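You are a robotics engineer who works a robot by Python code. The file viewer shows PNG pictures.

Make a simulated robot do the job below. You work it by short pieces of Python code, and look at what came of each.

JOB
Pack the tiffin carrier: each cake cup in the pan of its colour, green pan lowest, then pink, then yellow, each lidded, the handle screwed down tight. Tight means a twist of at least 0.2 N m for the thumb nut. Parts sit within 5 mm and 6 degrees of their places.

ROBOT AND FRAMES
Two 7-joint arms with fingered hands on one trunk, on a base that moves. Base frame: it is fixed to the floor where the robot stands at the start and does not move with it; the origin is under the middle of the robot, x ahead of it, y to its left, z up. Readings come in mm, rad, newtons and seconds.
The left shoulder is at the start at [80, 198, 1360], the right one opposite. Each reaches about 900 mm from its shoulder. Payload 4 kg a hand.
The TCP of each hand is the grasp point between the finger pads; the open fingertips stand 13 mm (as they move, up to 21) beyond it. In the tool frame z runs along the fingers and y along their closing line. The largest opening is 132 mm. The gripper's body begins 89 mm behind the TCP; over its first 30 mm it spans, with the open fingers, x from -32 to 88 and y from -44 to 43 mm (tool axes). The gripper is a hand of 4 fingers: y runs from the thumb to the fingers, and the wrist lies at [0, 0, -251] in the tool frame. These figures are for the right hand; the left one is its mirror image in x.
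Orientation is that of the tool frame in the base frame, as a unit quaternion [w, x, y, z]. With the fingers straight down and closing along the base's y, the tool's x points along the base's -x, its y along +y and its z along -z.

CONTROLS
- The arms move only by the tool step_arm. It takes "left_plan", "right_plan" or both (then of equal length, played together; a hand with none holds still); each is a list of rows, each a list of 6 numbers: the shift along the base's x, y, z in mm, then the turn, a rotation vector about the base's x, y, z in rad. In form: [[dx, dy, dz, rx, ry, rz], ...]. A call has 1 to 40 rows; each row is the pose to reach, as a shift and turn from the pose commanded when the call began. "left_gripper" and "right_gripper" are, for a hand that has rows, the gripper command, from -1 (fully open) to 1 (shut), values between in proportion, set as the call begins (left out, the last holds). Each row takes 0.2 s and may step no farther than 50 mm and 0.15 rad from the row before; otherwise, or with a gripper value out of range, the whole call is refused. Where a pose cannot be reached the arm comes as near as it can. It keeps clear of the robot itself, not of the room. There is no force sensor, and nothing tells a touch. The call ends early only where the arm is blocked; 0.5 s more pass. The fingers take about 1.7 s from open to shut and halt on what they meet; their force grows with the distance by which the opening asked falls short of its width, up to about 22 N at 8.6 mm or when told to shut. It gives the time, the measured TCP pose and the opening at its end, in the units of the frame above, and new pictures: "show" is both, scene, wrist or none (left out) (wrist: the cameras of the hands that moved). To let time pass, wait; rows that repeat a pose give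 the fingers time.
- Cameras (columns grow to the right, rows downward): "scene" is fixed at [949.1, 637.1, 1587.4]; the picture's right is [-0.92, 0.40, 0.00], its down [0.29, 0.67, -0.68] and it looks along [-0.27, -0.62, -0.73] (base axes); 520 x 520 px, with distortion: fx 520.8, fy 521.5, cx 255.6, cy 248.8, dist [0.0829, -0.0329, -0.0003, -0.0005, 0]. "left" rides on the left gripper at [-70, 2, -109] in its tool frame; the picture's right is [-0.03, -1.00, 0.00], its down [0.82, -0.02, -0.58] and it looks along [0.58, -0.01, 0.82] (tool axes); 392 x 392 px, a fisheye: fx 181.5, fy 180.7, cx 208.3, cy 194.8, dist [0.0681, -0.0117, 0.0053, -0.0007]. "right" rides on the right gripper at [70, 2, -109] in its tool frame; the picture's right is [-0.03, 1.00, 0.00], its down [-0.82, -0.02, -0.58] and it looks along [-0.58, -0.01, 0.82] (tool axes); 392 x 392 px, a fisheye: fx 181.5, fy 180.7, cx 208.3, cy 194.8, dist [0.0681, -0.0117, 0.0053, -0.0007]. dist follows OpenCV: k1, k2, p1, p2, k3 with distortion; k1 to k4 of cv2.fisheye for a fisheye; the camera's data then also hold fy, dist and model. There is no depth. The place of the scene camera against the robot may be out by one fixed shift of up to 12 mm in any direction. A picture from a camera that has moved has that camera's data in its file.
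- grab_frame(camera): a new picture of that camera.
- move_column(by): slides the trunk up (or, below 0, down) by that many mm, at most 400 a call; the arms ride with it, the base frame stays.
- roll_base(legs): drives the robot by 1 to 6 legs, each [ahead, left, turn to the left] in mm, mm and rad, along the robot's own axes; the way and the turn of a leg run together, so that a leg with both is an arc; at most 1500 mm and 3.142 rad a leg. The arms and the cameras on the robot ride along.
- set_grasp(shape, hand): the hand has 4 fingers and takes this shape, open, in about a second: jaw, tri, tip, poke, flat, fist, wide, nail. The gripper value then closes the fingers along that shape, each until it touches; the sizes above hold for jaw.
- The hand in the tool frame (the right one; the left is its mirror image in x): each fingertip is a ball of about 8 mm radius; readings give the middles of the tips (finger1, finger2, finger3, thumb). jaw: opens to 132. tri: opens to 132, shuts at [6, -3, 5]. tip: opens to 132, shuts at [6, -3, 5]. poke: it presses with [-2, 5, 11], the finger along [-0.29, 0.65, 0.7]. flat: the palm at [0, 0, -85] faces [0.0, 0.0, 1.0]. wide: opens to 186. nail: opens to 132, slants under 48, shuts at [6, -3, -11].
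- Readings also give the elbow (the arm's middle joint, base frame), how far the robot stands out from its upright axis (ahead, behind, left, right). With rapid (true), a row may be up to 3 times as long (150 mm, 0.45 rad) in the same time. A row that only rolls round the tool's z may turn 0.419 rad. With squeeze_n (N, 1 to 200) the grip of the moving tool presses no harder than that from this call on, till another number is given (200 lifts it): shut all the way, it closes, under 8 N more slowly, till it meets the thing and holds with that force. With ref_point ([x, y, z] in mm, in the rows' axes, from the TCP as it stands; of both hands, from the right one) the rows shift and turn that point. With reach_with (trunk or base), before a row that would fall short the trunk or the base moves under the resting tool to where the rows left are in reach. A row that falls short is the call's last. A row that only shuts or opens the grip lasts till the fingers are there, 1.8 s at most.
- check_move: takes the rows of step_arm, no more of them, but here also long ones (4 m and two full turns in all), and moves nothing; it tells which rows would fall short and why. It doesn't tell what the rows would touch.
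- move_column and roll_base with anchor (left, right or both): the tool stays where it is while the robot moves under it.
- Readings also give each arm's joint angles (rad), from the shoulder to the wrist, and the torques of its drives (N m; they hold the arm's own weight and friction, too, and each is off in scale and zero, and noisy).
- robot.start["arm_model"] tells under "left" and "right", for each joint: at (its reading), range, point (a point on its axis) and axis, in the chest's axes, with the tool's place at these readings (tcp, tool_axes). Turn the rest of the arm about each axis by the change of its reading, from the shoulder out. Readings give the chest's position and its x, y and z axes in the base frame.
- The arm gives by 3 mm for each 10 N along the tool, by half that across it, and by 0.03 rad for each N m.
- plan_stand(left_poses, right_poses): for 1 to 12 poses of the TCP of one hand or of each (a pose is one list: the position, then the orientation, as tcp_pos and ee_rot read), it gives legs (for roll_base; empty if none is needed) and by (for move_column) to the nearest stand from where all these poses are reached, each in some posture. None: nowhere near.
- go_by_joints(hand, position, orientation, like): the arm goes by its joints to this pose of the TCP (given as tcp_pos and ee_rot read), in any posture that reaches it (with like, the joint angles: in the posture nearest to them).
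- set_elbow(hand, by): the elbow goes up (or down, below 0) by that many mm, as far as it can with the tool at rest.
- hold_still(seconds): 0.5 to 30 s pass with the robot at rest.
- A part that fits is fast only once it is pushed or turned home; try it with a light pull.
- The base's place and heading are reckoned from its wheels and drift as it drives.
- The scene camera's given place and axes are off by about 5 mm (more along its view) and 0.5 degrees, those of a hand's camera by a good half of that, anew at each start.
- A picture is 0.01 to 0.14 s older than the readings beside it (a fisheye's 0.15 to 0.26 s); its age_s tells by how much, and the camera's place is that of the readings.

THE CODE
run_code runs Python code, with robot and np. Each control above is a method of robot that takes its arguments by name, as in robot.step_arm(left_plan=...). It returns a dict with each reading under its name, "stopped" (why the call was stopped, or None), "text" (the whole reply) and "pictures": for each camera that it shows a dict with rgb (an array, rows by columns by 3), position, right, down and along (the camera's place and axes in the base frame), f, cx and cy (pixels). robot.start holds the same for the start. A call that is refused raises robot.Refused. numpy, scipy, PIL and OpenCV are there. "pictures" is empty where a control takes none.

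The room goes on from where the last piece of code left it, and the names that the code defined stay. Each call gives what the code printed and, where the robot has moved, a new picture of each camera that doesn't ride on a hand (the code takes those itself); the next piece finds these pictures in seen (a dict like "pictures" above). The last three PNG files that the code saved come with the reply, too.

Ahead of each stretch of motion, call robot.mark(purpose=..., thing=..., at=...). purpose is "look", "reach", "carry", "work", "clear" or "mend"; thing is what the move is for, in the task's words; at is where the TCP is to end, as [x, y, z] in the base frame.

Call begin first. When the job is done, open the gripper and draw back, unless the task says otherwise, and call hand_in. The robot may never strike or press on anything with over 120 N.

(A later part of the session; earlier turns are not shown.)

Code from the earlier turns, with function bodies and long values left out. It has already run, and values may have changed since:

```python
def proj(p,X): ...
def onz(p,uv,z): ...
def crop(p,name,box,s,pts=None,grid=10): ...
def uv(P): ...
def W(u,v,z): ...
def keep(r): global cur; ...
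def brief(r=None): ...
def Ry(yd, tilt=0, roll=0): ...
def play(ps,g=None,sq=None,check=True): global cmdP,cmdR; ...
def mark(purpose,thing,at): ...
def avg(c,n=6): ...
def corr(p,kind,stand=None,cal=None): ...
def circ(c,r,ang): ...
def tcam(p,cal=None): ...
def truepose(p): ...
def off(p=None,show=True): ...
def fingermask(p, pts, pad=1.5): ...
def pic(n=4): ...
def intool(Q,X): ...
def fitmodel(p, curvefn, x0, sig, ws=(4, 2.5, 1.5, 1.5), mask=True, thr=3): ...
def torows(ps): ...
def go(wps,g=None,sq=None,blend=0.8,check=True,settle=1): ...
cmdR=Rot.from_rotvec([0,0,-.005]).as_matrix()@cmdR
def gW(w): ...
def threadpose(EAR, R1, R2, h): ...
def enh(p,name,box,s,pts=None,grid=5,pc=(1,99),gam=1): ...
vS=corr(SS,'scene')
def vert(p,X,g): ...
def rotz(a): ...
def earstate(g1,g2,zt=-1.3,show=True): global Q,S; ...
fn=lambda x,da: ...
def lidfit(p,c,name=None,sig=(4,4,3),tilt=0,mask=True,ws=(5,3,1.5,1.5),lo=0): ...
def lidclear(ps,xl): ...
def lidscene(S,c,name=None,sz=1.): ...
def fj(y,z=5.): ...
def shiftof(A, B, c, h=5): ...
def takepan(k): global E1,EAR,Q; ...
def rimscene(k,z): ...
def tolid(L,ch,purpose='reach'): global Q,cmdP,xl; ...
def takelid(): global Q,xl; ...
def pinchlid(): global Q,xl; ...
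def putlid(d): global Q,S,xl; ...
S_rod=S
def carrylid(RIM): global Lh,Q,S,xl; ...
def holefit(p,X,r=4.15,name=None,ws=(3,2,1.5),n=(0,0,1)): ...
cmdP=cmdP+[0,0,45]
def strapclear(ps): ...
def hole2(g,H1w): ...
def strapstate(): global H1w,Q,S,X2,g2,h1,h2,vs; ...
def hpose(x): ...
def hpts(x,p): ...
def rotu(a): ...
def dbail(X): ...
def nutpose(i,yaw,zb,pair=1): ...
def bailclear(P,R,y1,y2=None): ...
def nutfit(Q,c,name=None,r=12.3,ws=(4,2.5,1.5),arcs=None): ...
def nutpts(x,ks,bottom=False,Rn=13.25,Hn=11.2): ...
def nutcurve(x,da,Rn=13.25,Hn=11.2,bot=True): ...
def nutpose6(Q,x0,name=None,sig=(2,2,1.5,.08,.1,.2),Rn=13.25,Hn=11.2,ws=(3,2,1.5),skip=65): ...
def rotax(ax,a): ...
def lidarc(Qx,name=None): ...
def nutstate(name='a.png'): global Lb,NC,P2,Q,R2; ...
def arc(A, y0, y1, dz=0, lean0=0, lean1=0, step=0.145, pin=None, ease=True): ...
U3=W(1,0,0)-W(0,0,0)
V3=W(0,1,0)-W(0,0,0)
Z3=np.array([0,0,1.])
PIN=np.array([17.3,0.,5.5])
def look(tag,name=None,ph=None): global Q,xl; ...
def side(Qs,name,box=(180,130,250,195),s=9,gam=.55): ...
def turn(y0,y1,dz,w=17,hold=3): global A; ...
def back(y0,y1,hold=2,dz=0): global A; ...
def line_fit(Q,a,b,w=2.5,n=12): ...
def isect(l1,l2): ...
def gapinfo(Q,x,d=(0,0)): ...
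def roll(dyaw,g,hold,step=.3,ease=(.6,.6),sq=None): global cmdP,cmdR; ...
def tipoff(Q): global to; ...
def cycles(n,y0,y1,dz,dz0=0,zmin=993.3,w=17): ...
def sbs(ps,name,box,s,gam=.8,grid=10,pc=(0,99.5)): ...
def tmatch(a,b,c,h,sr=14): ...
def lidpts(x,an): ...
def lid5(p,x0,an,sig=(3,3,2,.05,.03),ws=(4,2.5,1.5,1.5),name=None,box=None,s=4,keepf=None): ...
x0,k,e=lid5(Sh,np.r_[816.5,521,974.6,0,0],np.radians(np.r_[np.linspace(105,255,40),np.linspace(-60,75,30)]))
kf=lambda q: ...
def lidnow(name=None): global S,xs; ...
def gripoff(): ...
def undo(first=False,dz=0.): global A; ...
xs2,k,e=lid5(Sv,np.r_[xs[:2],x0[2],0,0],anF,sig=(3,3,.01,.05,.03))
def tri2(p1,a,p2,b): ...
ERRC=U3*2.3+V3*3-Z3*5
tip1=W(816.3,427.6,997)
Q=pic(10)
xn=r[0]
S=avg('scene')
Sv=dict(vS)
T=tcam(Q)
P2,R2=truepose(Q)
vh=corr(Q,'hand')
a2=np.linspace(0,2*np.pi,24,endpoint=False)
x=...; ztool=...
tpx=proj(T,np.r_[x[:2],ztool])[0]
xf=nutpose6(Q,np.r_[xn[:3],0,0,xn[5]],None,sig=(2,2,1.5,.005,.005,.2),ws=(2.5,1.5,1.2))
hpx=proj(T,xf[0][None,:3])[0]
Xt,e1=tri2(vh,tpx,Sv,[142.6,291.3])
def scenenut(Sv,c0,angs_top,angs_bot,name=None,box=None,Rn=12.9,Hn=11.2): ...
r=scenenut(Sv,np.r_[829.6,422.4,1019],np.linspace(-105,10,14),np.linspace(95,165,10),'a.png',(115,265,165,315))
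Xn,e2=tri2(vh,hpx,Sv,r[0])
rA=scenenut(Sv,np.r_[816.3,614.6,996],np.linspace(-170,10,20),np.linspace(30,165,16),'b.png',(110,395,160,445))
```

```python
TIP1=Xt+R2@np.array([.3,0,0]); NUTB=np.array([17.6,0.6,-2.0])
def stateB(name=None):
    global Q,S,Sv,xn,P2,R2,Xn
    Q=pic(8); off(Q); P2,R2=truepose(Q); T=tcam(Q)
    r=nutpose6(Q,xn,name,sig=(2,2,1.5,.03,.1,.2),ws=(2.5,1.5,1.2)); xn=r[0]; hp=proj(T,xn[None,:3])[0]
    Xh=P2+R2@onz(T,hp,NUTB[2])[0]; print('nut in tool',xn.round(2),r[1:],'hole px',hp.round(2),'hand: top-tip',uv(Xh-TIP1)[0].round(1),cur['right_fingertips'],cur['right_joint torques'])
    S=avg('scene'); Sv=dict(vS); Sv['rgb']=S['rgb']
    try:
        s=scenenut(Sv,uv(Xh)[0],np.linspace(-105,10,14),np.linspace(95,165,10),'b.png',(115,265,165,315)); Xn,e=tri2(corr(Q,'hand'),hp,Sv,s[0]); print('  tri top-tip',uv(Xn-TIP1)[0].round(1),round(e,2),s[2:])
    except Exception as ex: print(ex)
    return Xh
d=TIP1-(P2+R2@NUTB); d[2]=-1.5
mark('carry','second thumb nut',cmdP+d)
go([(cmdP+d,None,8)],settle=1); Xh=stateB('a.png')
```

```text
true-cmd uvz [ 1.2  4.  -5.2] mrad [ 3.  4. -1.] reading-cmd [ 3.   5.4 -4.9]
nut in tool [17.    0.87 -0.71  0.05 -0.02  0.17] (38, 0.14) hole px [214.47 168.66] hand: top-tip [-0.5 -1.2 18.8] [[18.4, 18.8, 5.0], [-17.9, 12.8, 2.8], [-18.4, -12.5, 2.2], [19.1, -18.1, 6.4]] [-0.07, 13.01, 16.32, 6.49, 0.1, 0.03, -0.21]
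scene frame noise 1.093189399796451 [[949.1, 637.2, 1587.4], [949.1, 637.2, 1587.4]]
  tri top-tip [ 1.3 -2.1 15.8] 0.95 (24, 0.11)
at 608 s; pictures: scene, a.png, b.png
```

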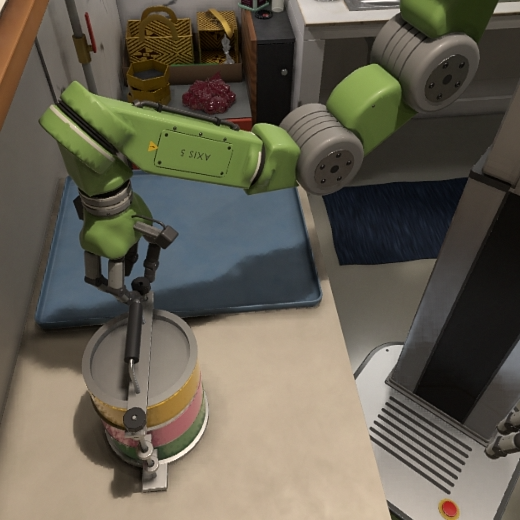

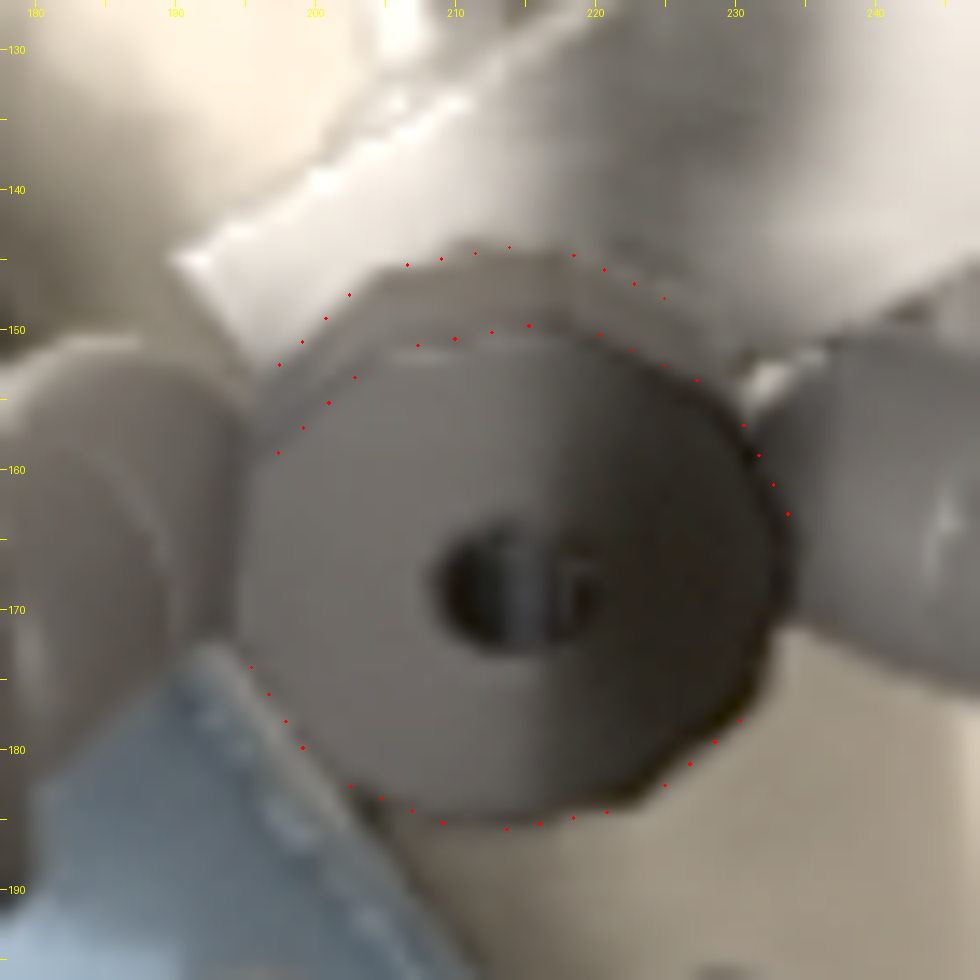

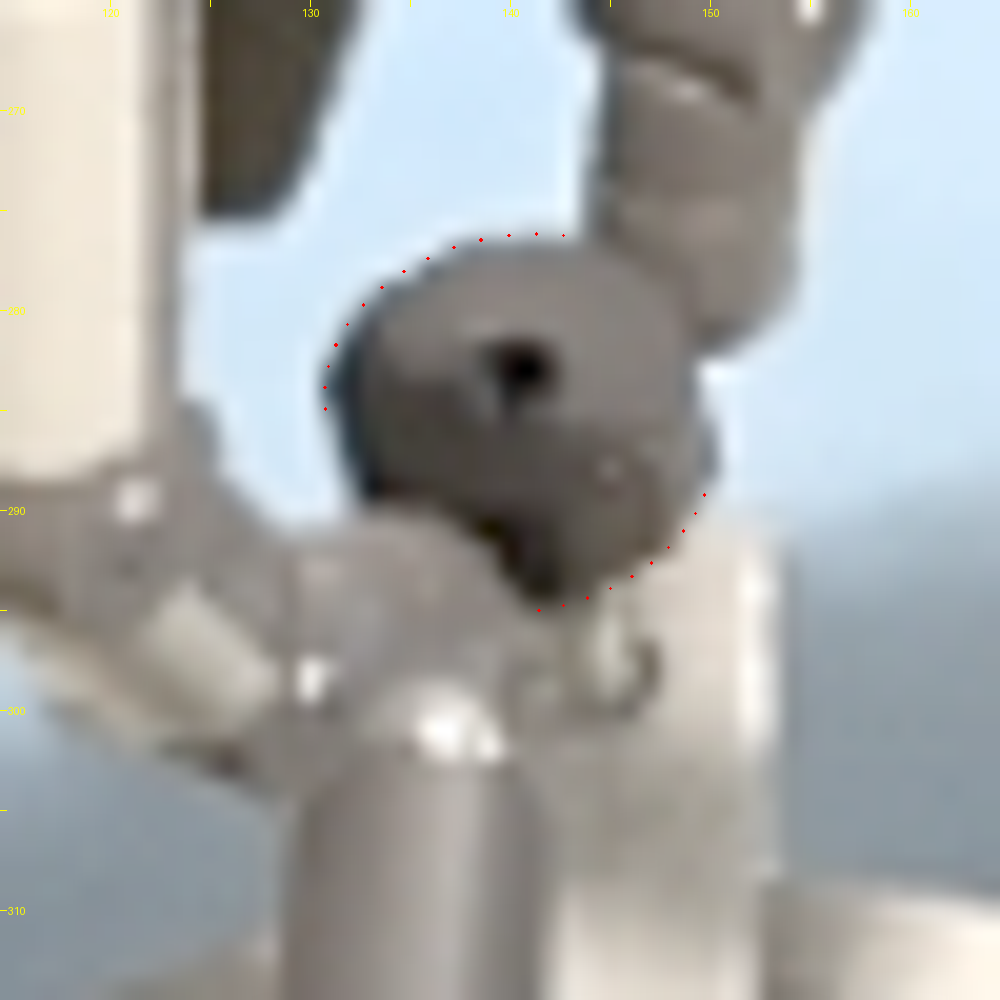

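```python
def lidarcv(v_,c0,fixz=False):
    an=np.linspace(0,2*np.pi,200,endpoint=False)
    pts=np.concatenate([circ(c0,r,an) for r in (76.2,65.7)]); q=proj(v_,pts); Xm=uv(pts)
    ok=(np.hypot(q[:,0]-205,q[:,1]-196)<192)&(abs(Xm[:,0]-816.5)>17)&~fingermask(v_,q)&~((q[:,0]>295)&(q[:,1]>55)&(q[:,1]<135))
    fn=lambda x,da: np.concatenate([circ(x,r,an+da) for r in (76.2,65.7)])[ok]
    return fitmodel(v_,fn,c0,[4,4,2],ws=(4,2.5,1.5,1.5),mask=False)
c0=W(816.2,517.3,974.6)
La=lidarcv(vh,c0); v2=corr(Q,'hand'); Lb=lidarcv(v2,c0); print(uv(La[0]),La[1:3],uv(Lb[0]),Lb[1:3])
dfr=Lb[0]-La[0]; print('top-tip (lid frame)',uv(Xh-dfr-TIP1))
s=scenenut(Sv,uv(Xh)[0],np.linspace(-105,10,14),np.linspace(95,165,10)); print(s)
for z in (1015.5,1016.5,1017.5): print(z,uv(onz(Sv,s[0],z)[0]-TIP1))
Xn,e=tri2(dict(v2,position=v2['position']-dfr),proj(tcam(Q),xn[None,:3])[0],Sv,s[0]); print(uv(Xn-TIP1),e)
crop(v2,'a.png',(170,0,392,230),4.5,Lb[3],20)
```

```text
[[817.95 517.55 973.32]] (121, 0.19) [[816.3  516.66 974.67]] (114, 0.19)
top-tip (lid frame) [[ 1.13 -0.29 17.49]]
(array([139.87, 283.07]), array([816.93, 428.71,  -0.03]), 24, 0.11)
1015.5 [[ 1.43 -1.05 17.48]]
1016.5 [[ 1.23 -0.21 18.48]]
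1017.5 [[ 1.03  0.62 19.48]]
[[ 1.04 -0.22 18.27]] 0.4977950315157062
at 608 s; pictures: a.png
```

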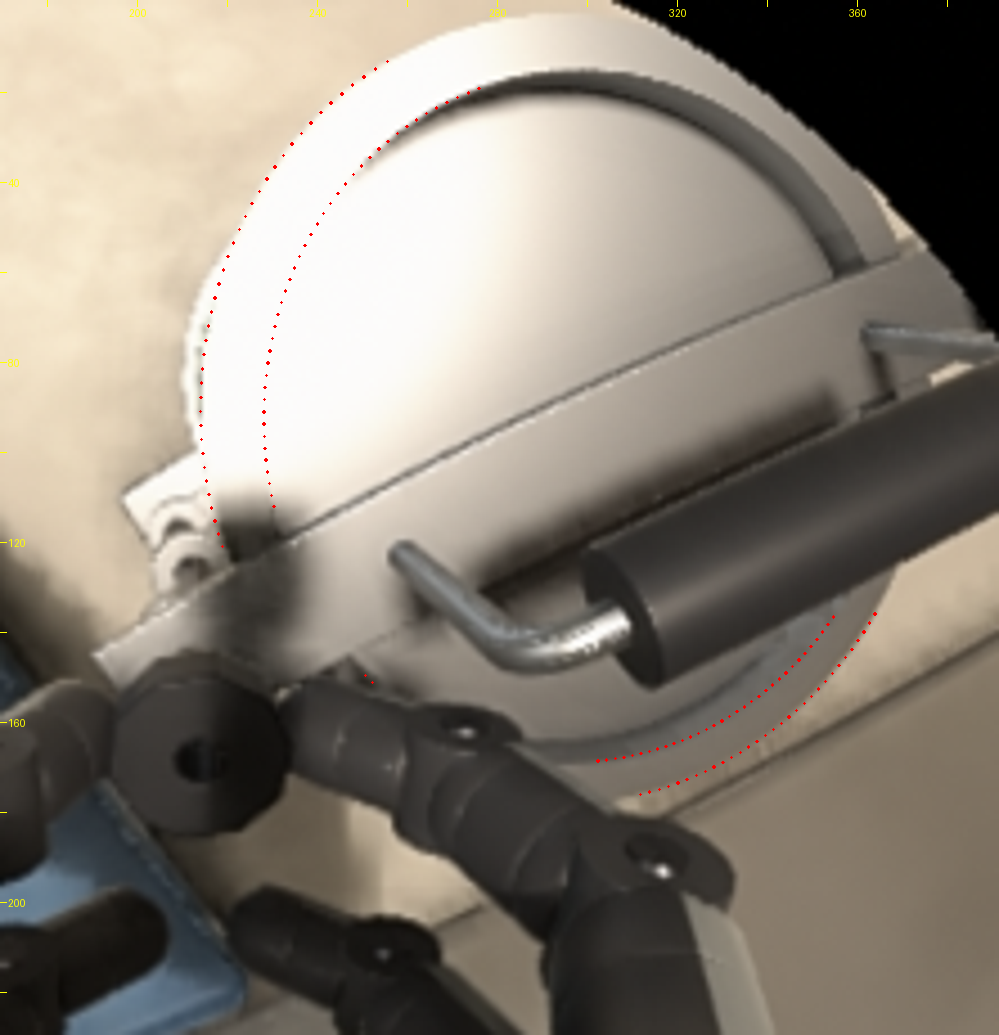

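```python
LrefB=La[0]
def stateB(name='a.png'):
    global Q,S,Sv,xn,P2,R2,dfr
    Q=pic(8); P2,R2=truepose(Q); T=tcam(Q); v2=corr(Q,'hand'); L=lidarcv(v2,W(816.5,517,974.3)); dfr=L[0]-LrefB
    r=nutpose6(Q,xn,name,sig=(2,2,1.5,.05,.1,.2),ws=(2.5,1.5,1.2)); xn=r[0]; hp=proj(T,xn[None,:3])[0]
    Xh=P2+R2@onz(T,hp,NUTB[2])[0]-dfr; print('nut in tool',xn.round(2),r[1:],'hole px',hp.round(2),'frame',uv(dfr)[0].round(1),L[1:3],'top-tip',uv(Xh-TIP1)[0].round(1),'tcp-cmd',uv(P2-dfr-cmdP)[0].round(1)); print(cur['right_fingertips'],cur['right_joint torques'])
    S=avg('scene'); Sv=dict(vS); Sv['rgb']=S['rgb']
    try:
        s=scenenut(Sv,uv(Xh)[0],np.linspace(-105,10,14),np.linspace(95,165,10),'b.png',(115,265,165,315)); Xn,e=tri2(dict(v2,position=v2['position']-dfr),hp,Sv,s[0]); print('  tri top-tip',uv(Xn-TIP1)[0].round(1),round(e,2),s[2:])
    except Exception as ex: print(ex)
    return Xh
P1=cmdP-U3*1.1+V3*.2
mark('carry','second thumb nut',P1-Z3*6)
play([(P1-Z3*.5,cmdR),(P1-Z3*2.3,cmdR),(P1-Z3*4.2,cmdR),(P1-Z3*6,cmdR),(P1-Z3*6,cmdR)]); Xh=stateB()
```

```text
nut in tool [16.57  0.8  -0.59  0.08  0.02  0.2 ] (40, 0.11) hole px [214.36 169.16] frame [-0.9 -2.1  2. ] (100, 0.19) top-tip [ 1.8 -1.2 11.3] tcp-cmd [ 4.3  4.  -6.8]
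[[18.4, 18.8, 5.0], [-18.1, 13.1, 4.2], [-17.8, -13.6, 4.8], [19.1, -18.1, 6.4]] [-0.35, 12.9, 15.56, 6.99, 0.06, -0.16, -0.12]
scene frame noise 1.093944655302801 [[949.1, 637.2, 1587.4], [949.1, 637.2, 1587.4]]
  tri top-tip [ 1.3 -0.9 12.4] 0.04 (24, 0.11)
at 610 s; pictures: scene, a.png, b.png
```

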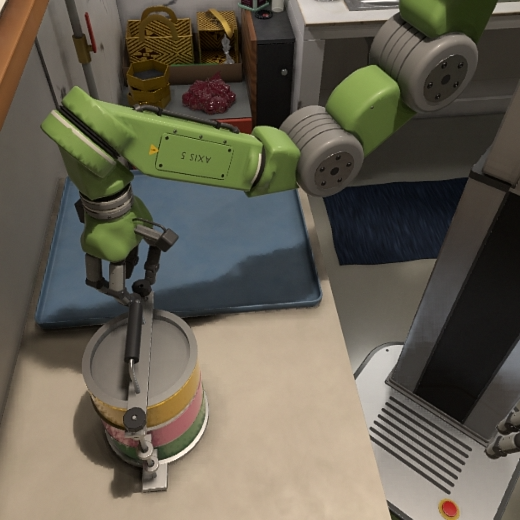

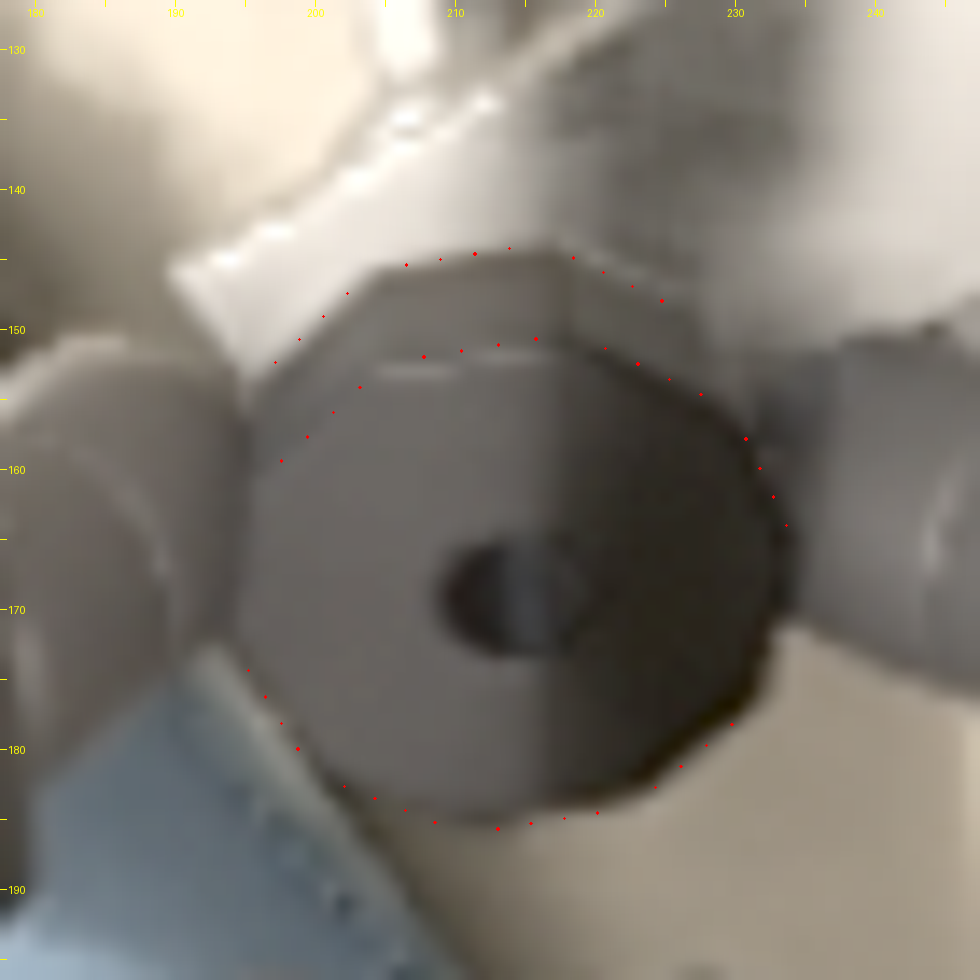

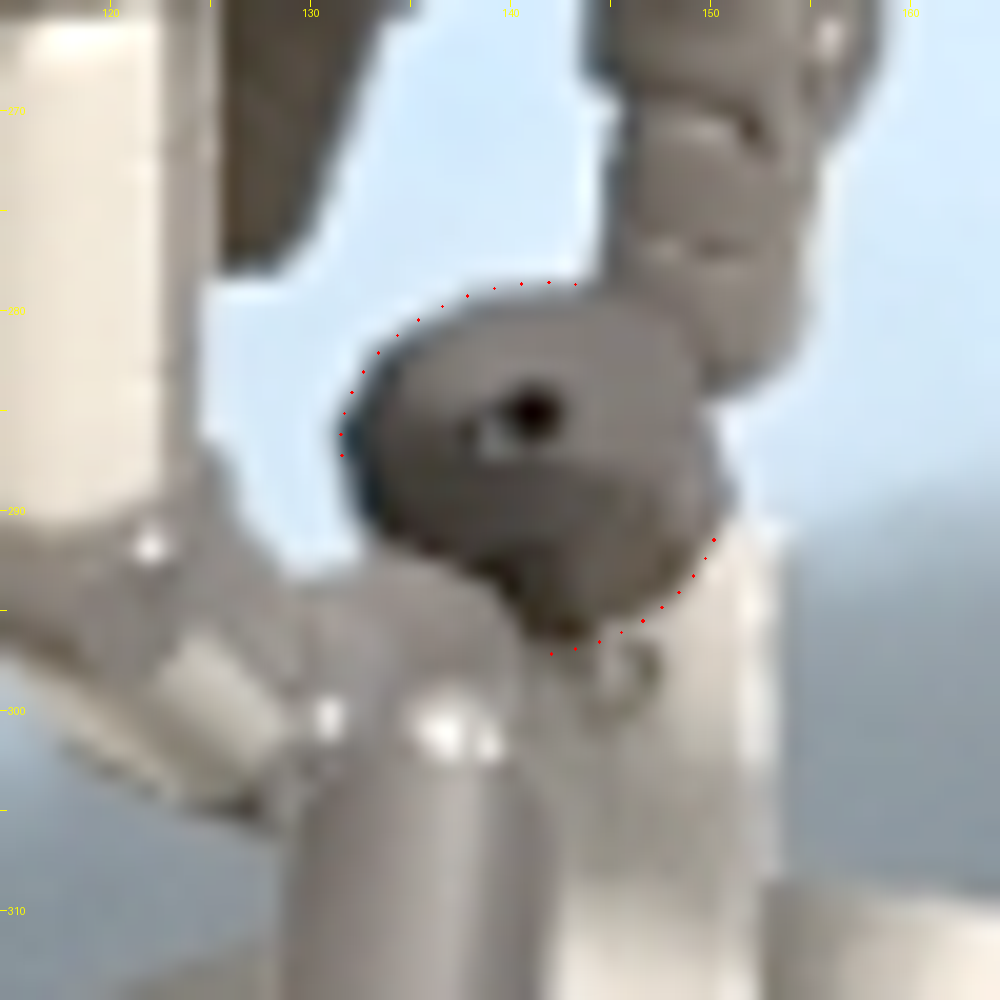

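```python
P1=cmdP-U3*1.4+V3*.9
mark('carry','second thumb nut',P1-Z3*6)
play([(P1-Z3*.5,cmdR),(P1-Z3*2.3,cmdR),(P1-Z3*4.2,cmdR),(P1-Z3*6,cmdR),(P1-Z3*6,cmdR)]); Xh=stateB()
```

```text
nut in tool [17.09  1.74 -1.37  0.05 -0.04  0.16] (34, 0.15) hole px [215.87 168.97] frame [-0.9 -0.9  1.6] (93, 0.2) top-tip [-0.4  0.3  5.7] tcp-cmd [ 3.2  3.7 -6.3]
[[18.4, 18.8, 5.0], [-18.2, 11.5, 2.9], [-18.4, -12.2, 2.4], [18.2, -17.9, 4.7]] [-0.35, 11.46, 15.18, 6.01, 0.02, 0.14, -0.24]
scene frame noise 1.0959901020132445 [[949.1, 637.2, 1587.4], [949.1, 637.2, 1587.4]]
  tri top-tip [-1.3  0.7  8.5] 0.84 (24, 0.09)
at 611 s; pictures: scene, a.png, b.png
```

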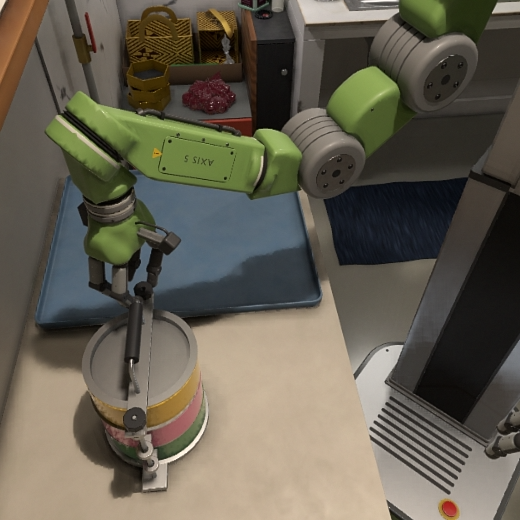

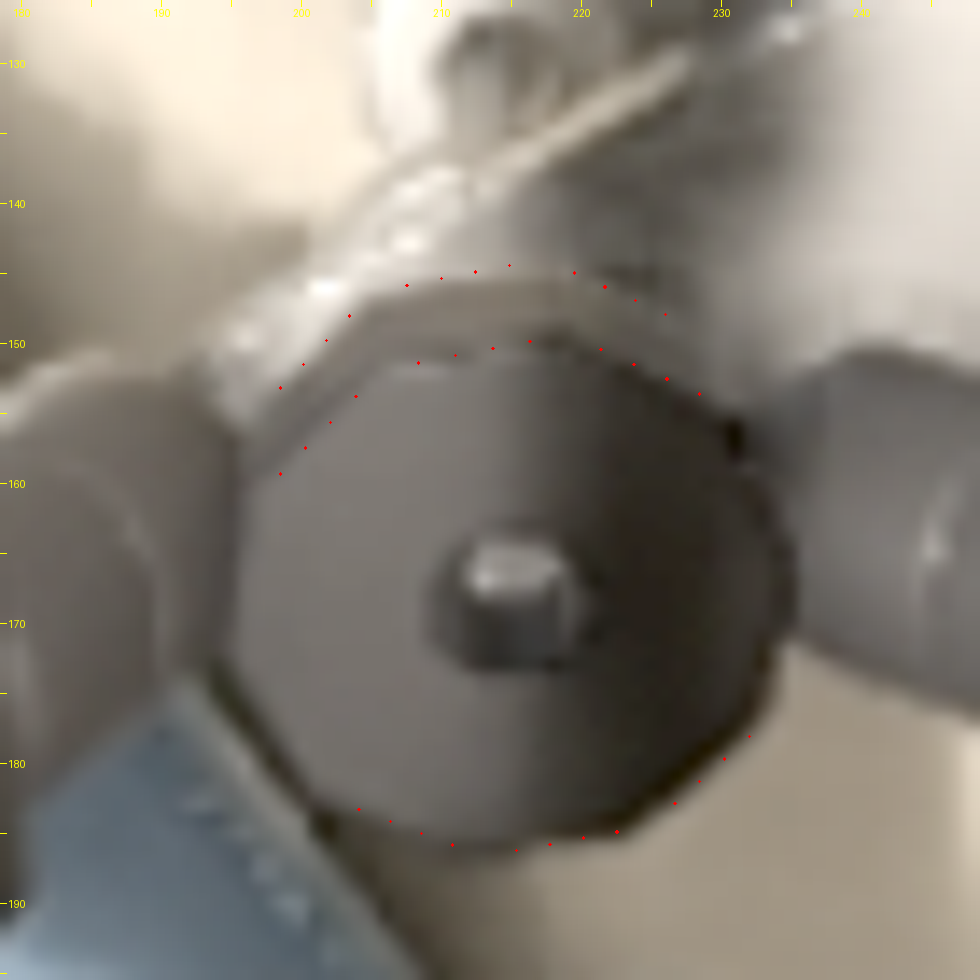

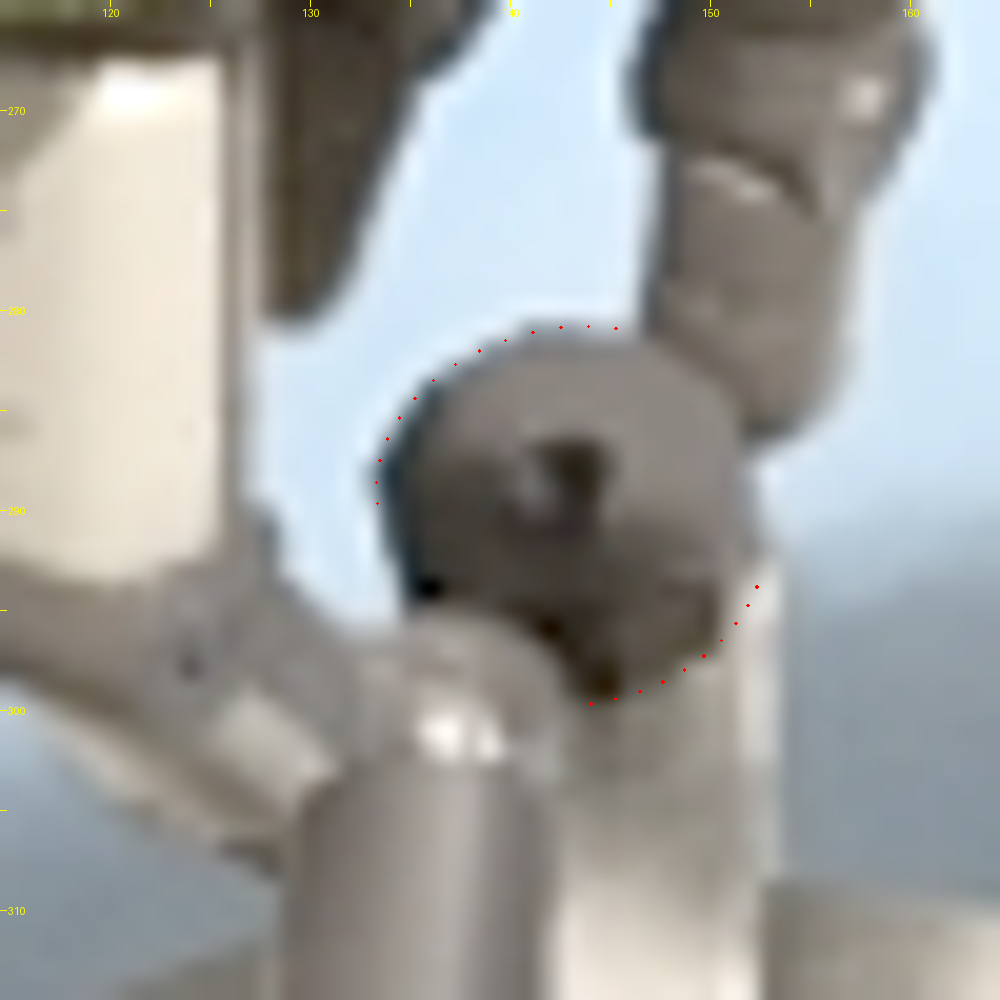

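```python
P1=cmdP+U3*.7+V3*.2
mark('carry','second thumb nut',P1-Z3*4.5)
play([(P1-Z3*1.5,cmdR),(P1-Z3*3,cmdR),(P1-Z3*4.5,cmdR),(P1-Z3*4.5,cmdR)]); Xh=stateB()
enh(Q,'a.png',(180,132,250,202),12,None,5,(0,99),.6); brief()
```

```text
nut in tool [17.01  1.38 -0.68  0.05 -0.04  0.17] (38, 0.13) hole px [215.27 168.6 ] frame [-1.8 -0.7  1.8] (89, 0.15) top-tip [-0.3 -0.5  2.5] tcp-cmd [ 2.9  2.9 -5. ]
[[18.4, 20.5, 5.3], [-17.8, 14.2, 4.6], [-18.0, -14.5, 3.8], [17.9, -18.4, 5.8]] [-0.87, 11.94, 14.82, 6.81, 0.07, -0.07, -0.15]
scene frame noise 1.0935992291717134 [[949.1, 637.2, 1587.4], [949.1, 637.2, 1587.4]]
  tri top-tip [-0.4 -0.4  3.6] 0.95 (23, 0.1)
t 612.5 stop None uvz [830.7 421.1 999.2] yaw -30.2 zax [-0. -0. -1.] w 19.1 chest 1419.8 q [0.49 0.2  0.49 1.35 1.92 2.78 1.2 ]
at 613 s; pictures: scene, b.png, a.png
```

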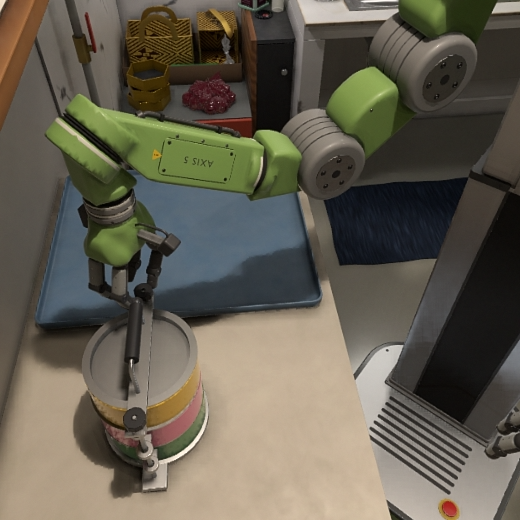

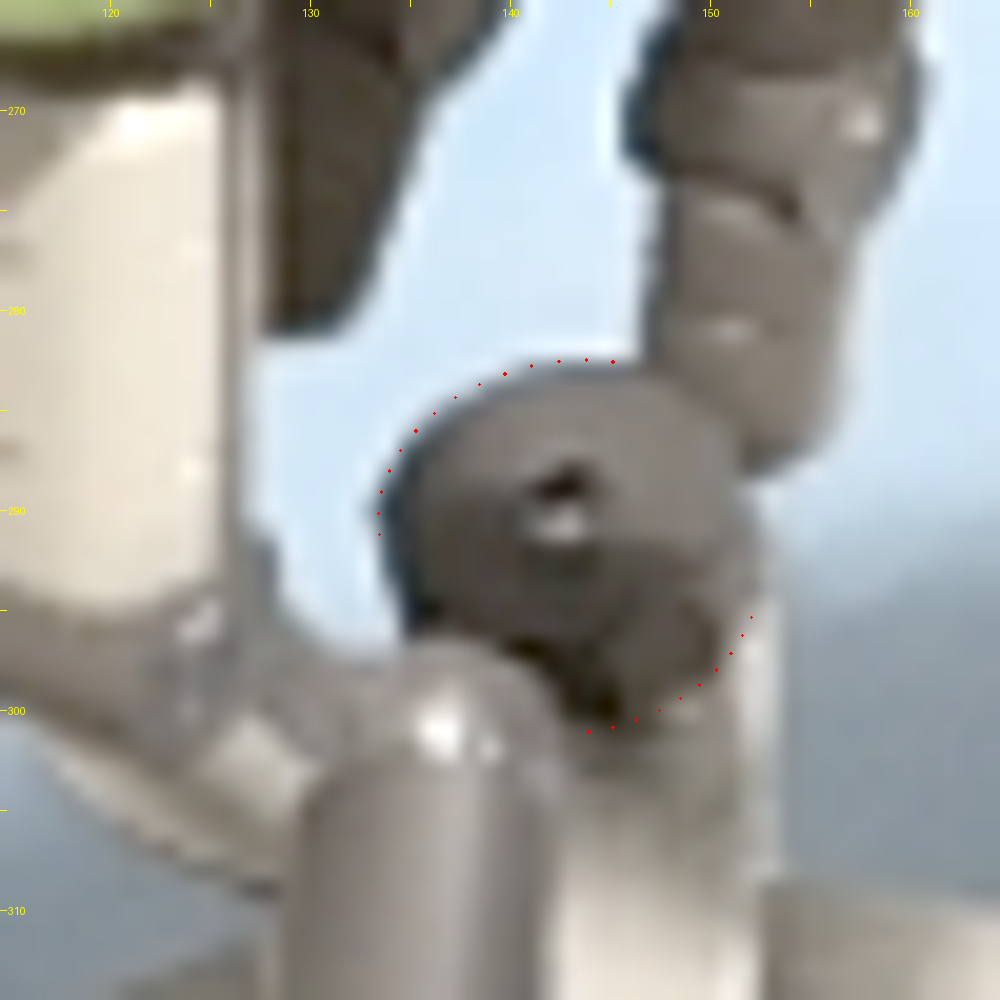

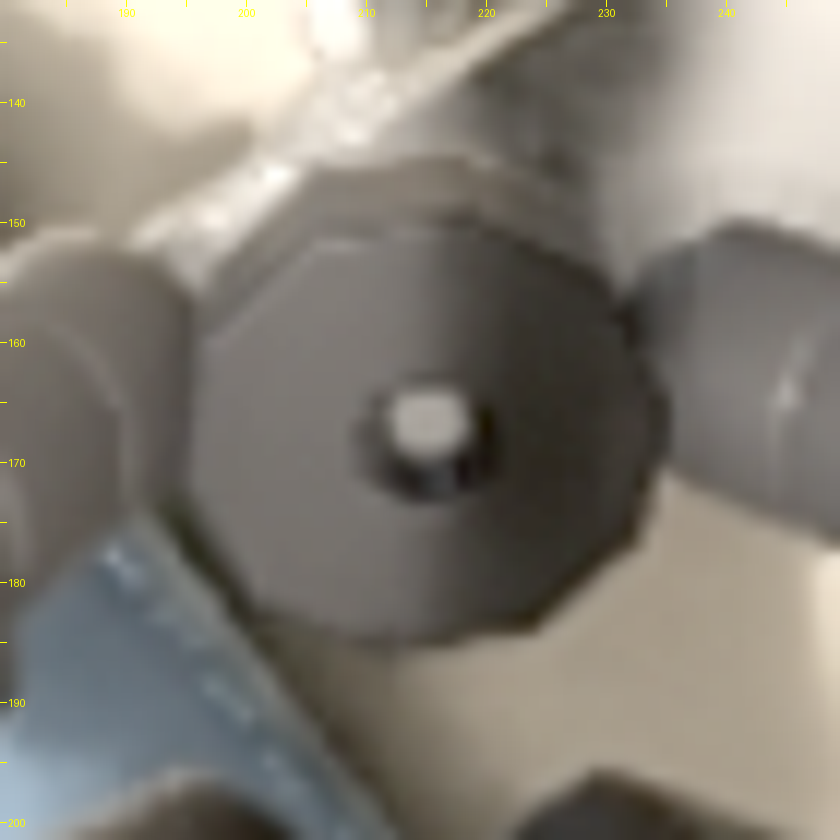

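```python
PIN=np.array([17.3,0.8,5.5]); A=cmdP+cmdR@PIN; print(uv(A))
ps=arc(A,-30,-132,dz=-1.3); print(min(bailclear(P+ERRC,R,19,10) for P,R in ps))
mark('work','second thumb nut (screw down)',ps[-1][0]); play(ps); A=A-Z3*1.3
xl=np.r_[17.3,1,-1.5,0,0,0]; to=np.array([1.1,0.]); look('B shut','a.png'); print(tipoff(Q)); brief(); off(Q)
crop(Q['rgb'],'b.png',(0,0,392,392),2.5)
```

```text
[[812.51 424.52 998.  ]]
8.5
B shut t 615.8 nut [18.6  1.6 -3. ] ph 6.1 39 0.17 top [ 815.8  428.2 1002. ] tcp z 999.0 tips [18.0, 18.9, 4.9] [18.3, -17.0, 4.8] j7 -0.21
(array([ 0.95, -0.09]), 1.88, 24, 0.15)
t 615.8 stop None uvz [804.8 419.6 998.9] yaw -132.0 zax [-0.  0. -1.] w 18.1 chest 1419.8 q [0.48 0.1  0.54 1.43 1.83 2.88 2.9 ]
  true-cmd uvz [ 1.9  3.2 -3.2] mrad [ 1.  3. -2.] reading-cmd [ 2.6  4.4 -3.3]
at 616 s; pictures: scene, a.png, b.png
```

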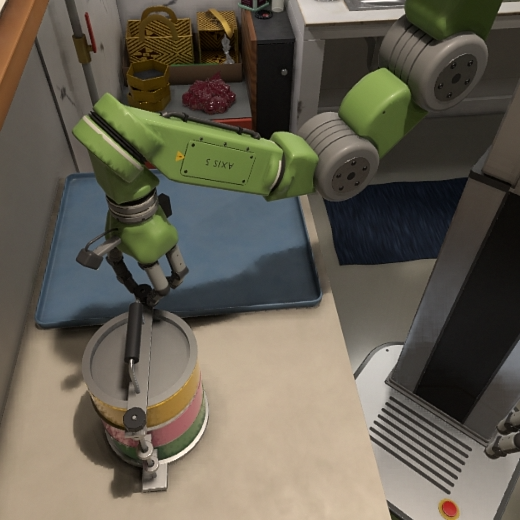

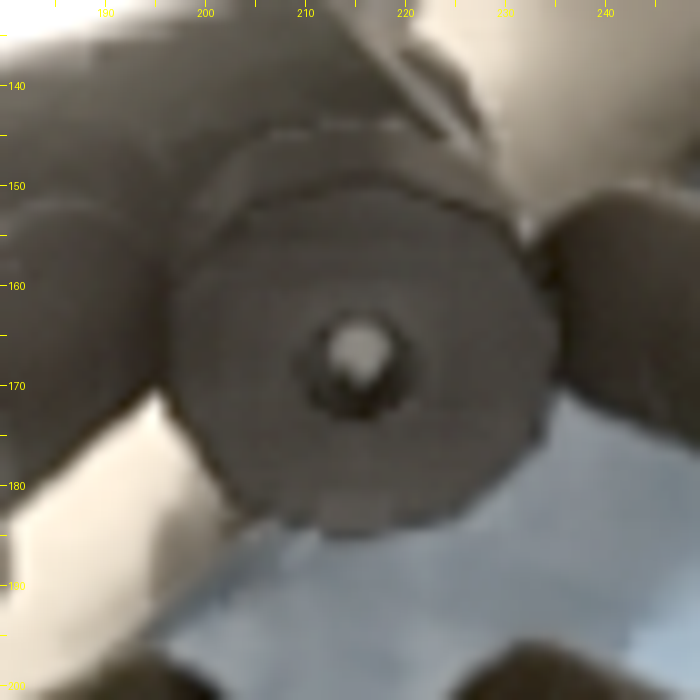

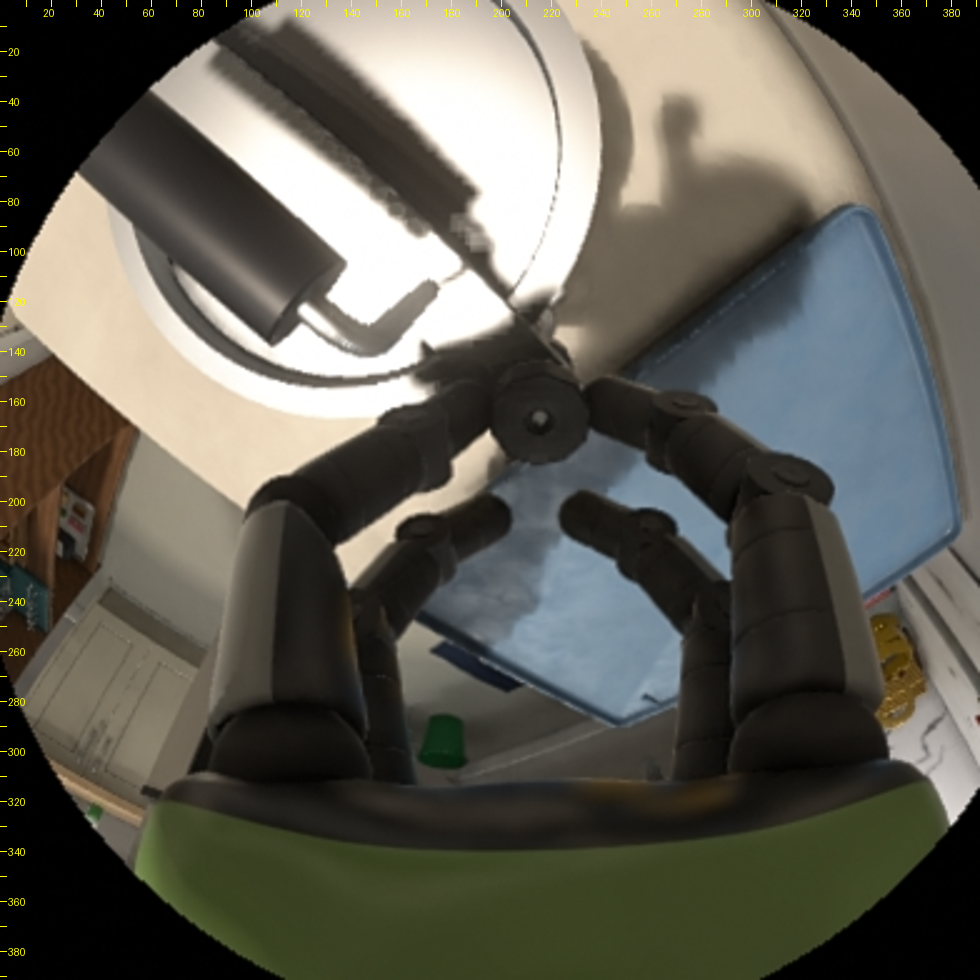

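```python
PIN=np.array([17.3,0.,5.5]); A=A+cmdR@np.array([0.3,0.6,0]); A1=A.copy()
R9=Ry(-90); P9=A-R9@PIN; Pn=P9-Z3*(999-978.6)+V3*3
ps=[(cmdP,cmdR)]*2+arc(A,-132,-90)
ps+=[(P9+(Pn-P9)*t,R9) for t in (.3,.7,1,1)]
print([bailclear(P+ERRC,R,26,26) for P,R in ps],bailclear(Pn+ERRC+V3*10,R9,26,26),uv(Pn+ERRC+R9@np.array([18,25,5.])),uv(Pn+ERRC+R9@np.array([18,-25,5.])))
print(robot.check_move(right_plan=torows(ps+[(Pn+V3*10,R9)]))['text'][:200])
```

```text
[19.6, 19.6, 20.9, 24.0, 27.2, 30.2, 33.2, 36.0, 36.2, 35.4, 29.3, 23.3, 23.3] 23.3 [[840.46 431.04 971.8 ]] [[790.46 431.04 971.8 ]]
every row is in reach
right fingertips at the last pose, as now bent (base frame): [[931.0, 169.0, 973.0], [913.0, 137.0, 975.0], [892.0, 144.0, 975.0], [897.0, 180.0, 973.0]]
at 616 s; pictures: scene
```

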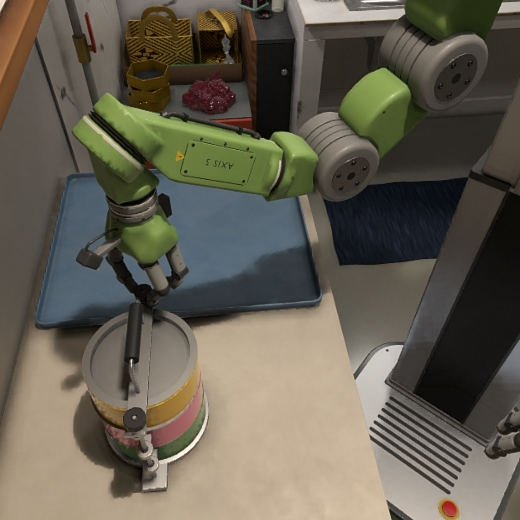

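```python
Pn=Pn+Z3*1
ps=[(cmdP,cmdR)]*2+arc(A,-132,-90)+[(P9+(Pn-P9)*t,R9) for t in (.3,.7,1,1)]
mark('mend','top lid (push back to centre)',Pn+V3*9)
play(ps,gW(35)); Q=pic(8); off(Q); P2,R2=truepose(Q); v2=corr(Q,'hand')
def lidarcw(v_,c0,name=None):
    an=np.linspace(0,2*np.pi,200,endpoint=False)
    pts=np.concatenate([circ(c0,r,an) for r in (76.2,65.7)]); q=proj(v_,pts); Xm=uv(pts)
    gp=proj(v_,np.array([W(816.5,v,1035.5) for v in np.linspace(468,570,40)])); dg=np.linalg.norm(q[:,None]-gp[None],axis=2).min(1)
    ok=(np.hypot(q[:,0]-205,q[:,1]-196)<190)&(abs(Xm[:,0]-816.5)>17)&~fingermask(v_,q)&(dg>30)
    fn=lambda x,da: np.concatenate([circ(x,r,an+da) for r in (76.2,65.7)])[ok]
    r=fitmodel(v_,fn,c0,[4,4,2],ws=(4,2.5,1.5,1.5),mask=False)
    if name: crop(v_,name,(60,0,360,230),3.5,r[3],20)
    return r
L=lidarcw(v2,W(816.2,517.2,974.6),'a.png'); print(uv(L[0]),L[1:3])
tips=np.array(cur['right_fingertips']); B=P2+tips[[0,3]]@R2.T; print(uv(B),np.linalg.norm((B-L[0])[:,:2],axis=1)-76.2-8)
S=avg('scene'); Sv=dict(vS); Sv['rgb']=S['rgb']; anG=np.radians(np.r_[np.linspace(105,235,36),np.linspace(-30,75,26)])
xs2,k,e=lid5(Sv,np.r_[xs2[:2],x0[2],0,0],anG,sig=(3,3,.01,.001,.001),name='b.png',box=(80,260,215,440),s=5.5); print((xs2-x0).round(2),k,e)
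```

```text
true-cmd uvz [ 0.4  2.7 -4.3] mrad [-6. -0. -2.] reading-cmd [ 1.5  3.7 -4.5]
[[816.4  517.23 973.25]] (146, 0.2)
[[839.24 431.39 973.65]
 [788.14 430.71 972.44]] [4.63 6.82]
scene frame noise 1.0943999016578017 [[949.1, 637.2, 1587.4], [949.1, 637.2, 1587.4]]
[-0.12 -4.37  0.   -0.    0.  ] 116 0.2
at 619 s; pictures: scene, a.png, b.png
```

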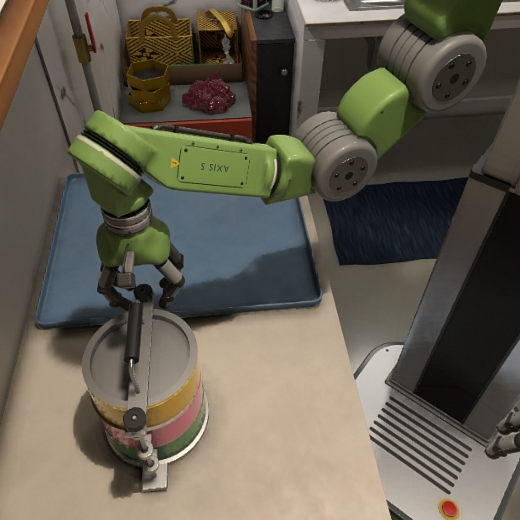

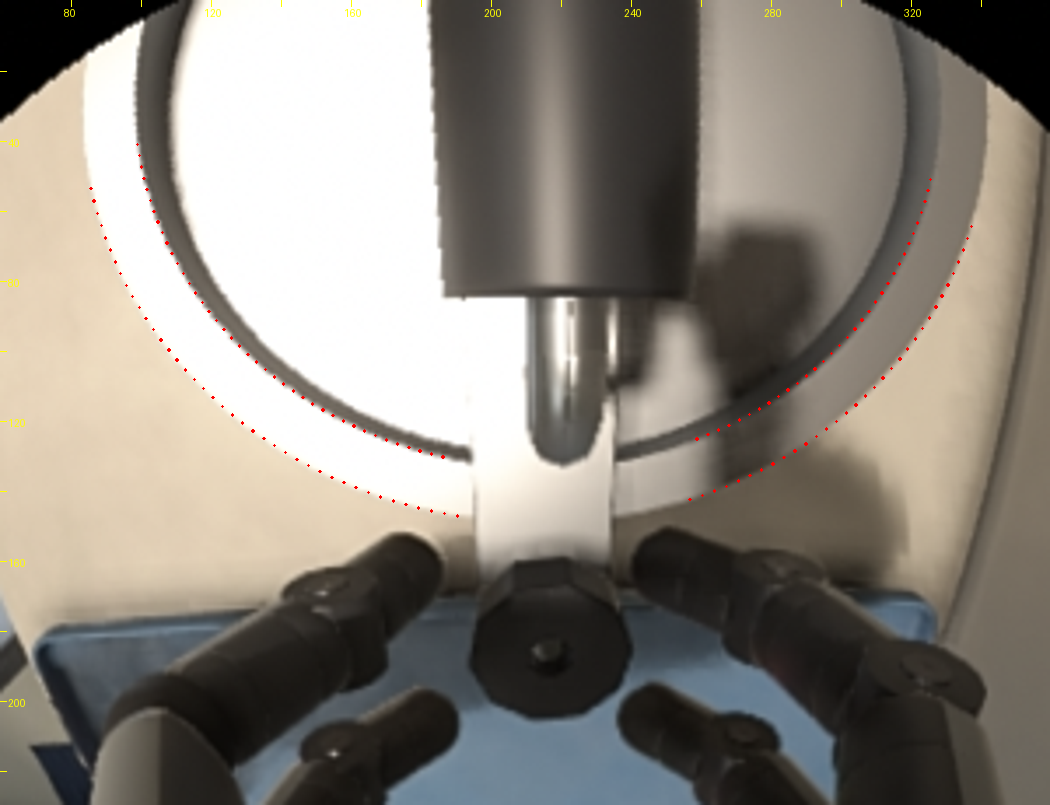

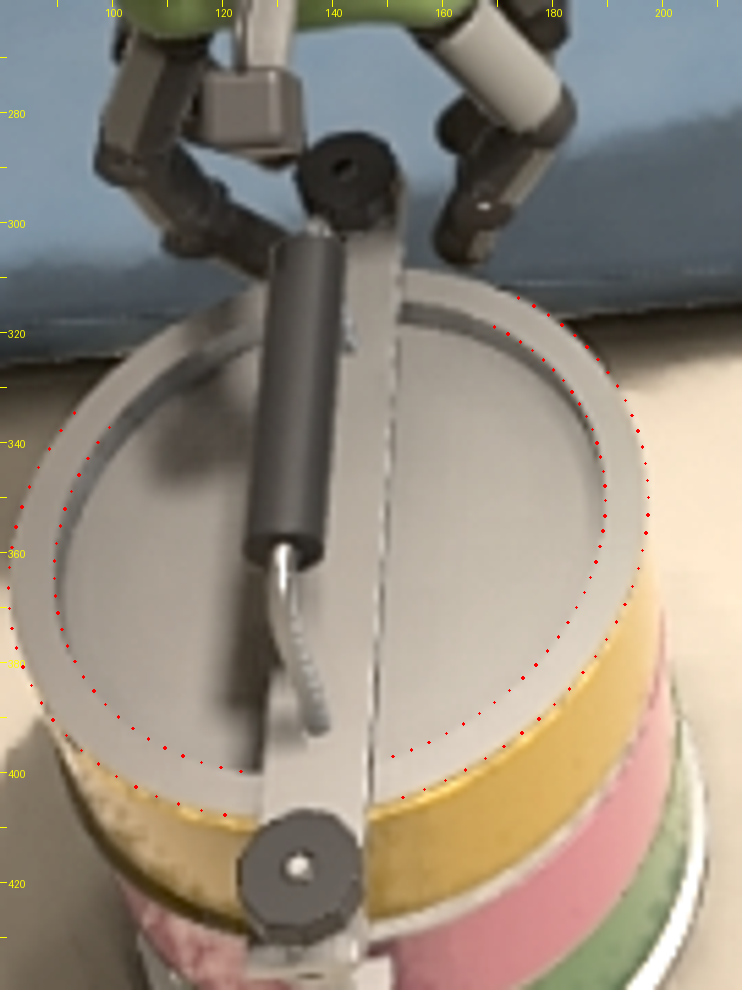

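```python
P0=cmdP.copy(); Pp=P0+U3*1.8+V3*8.8-Z3*.6
mark('mend','top lid (push back to centre)',Pp)
play([(P0+U3*1.8+V3*3.5-Z3*.6,cmdR),(Pp-V3*3,cmdR),(Pp-V3*1.2,cmdR),(Pp,cmdR),(Pp,cmdR)])
def lidstate():
    global Q,S,Sv,xs2,L,P2,R2
    Q=pic(8); P2,R2=truepose(Q); v2=corr(Q,'hand'); L=lidarcw(v2,W(816.3,519.5,974),'a.png'); print(uv(L[0]),L[1:3])
    tips=np.array(cur['right_fingertips']); B=P2+tips[[0,3]]@R2.T; print(uv(B),np.linalg.norm((B-L[0])[:,:2],axis=1)-76.2-8)
    S=avg('scene'); Sv=dict(vS); Sv['rgb']=S['rgb']
    xs2,k,e=lid5(Sv,np.r_[xs2[:2],x0[2],0,0],anG,sig=(3,3,.01,.001,.001),name='b.png',box=(80,260,215,440),s=5.5); print((xs2-x0).round(2),k,e,shiftof(S_rod,S,(143,489)))
lidstate()
```

```text
[[816.18 518.28 975.7 ]] (150, 0.2)
[[841.15 440.94 972.78]
 [790.05 440.33 971.56]] [-2.94 -1.99]
scene frame noise 1.0946467539937461 [[949.1, 637.2, 1587.4], [949.1, 637.2, 1587.4]]
[-0.13 -4.18 -0.   -0.    0.  ] 116 0.19 (array([0.04, 0.11]), 0.24)
at 621 s; pictures: scene, a.png, b.png
```

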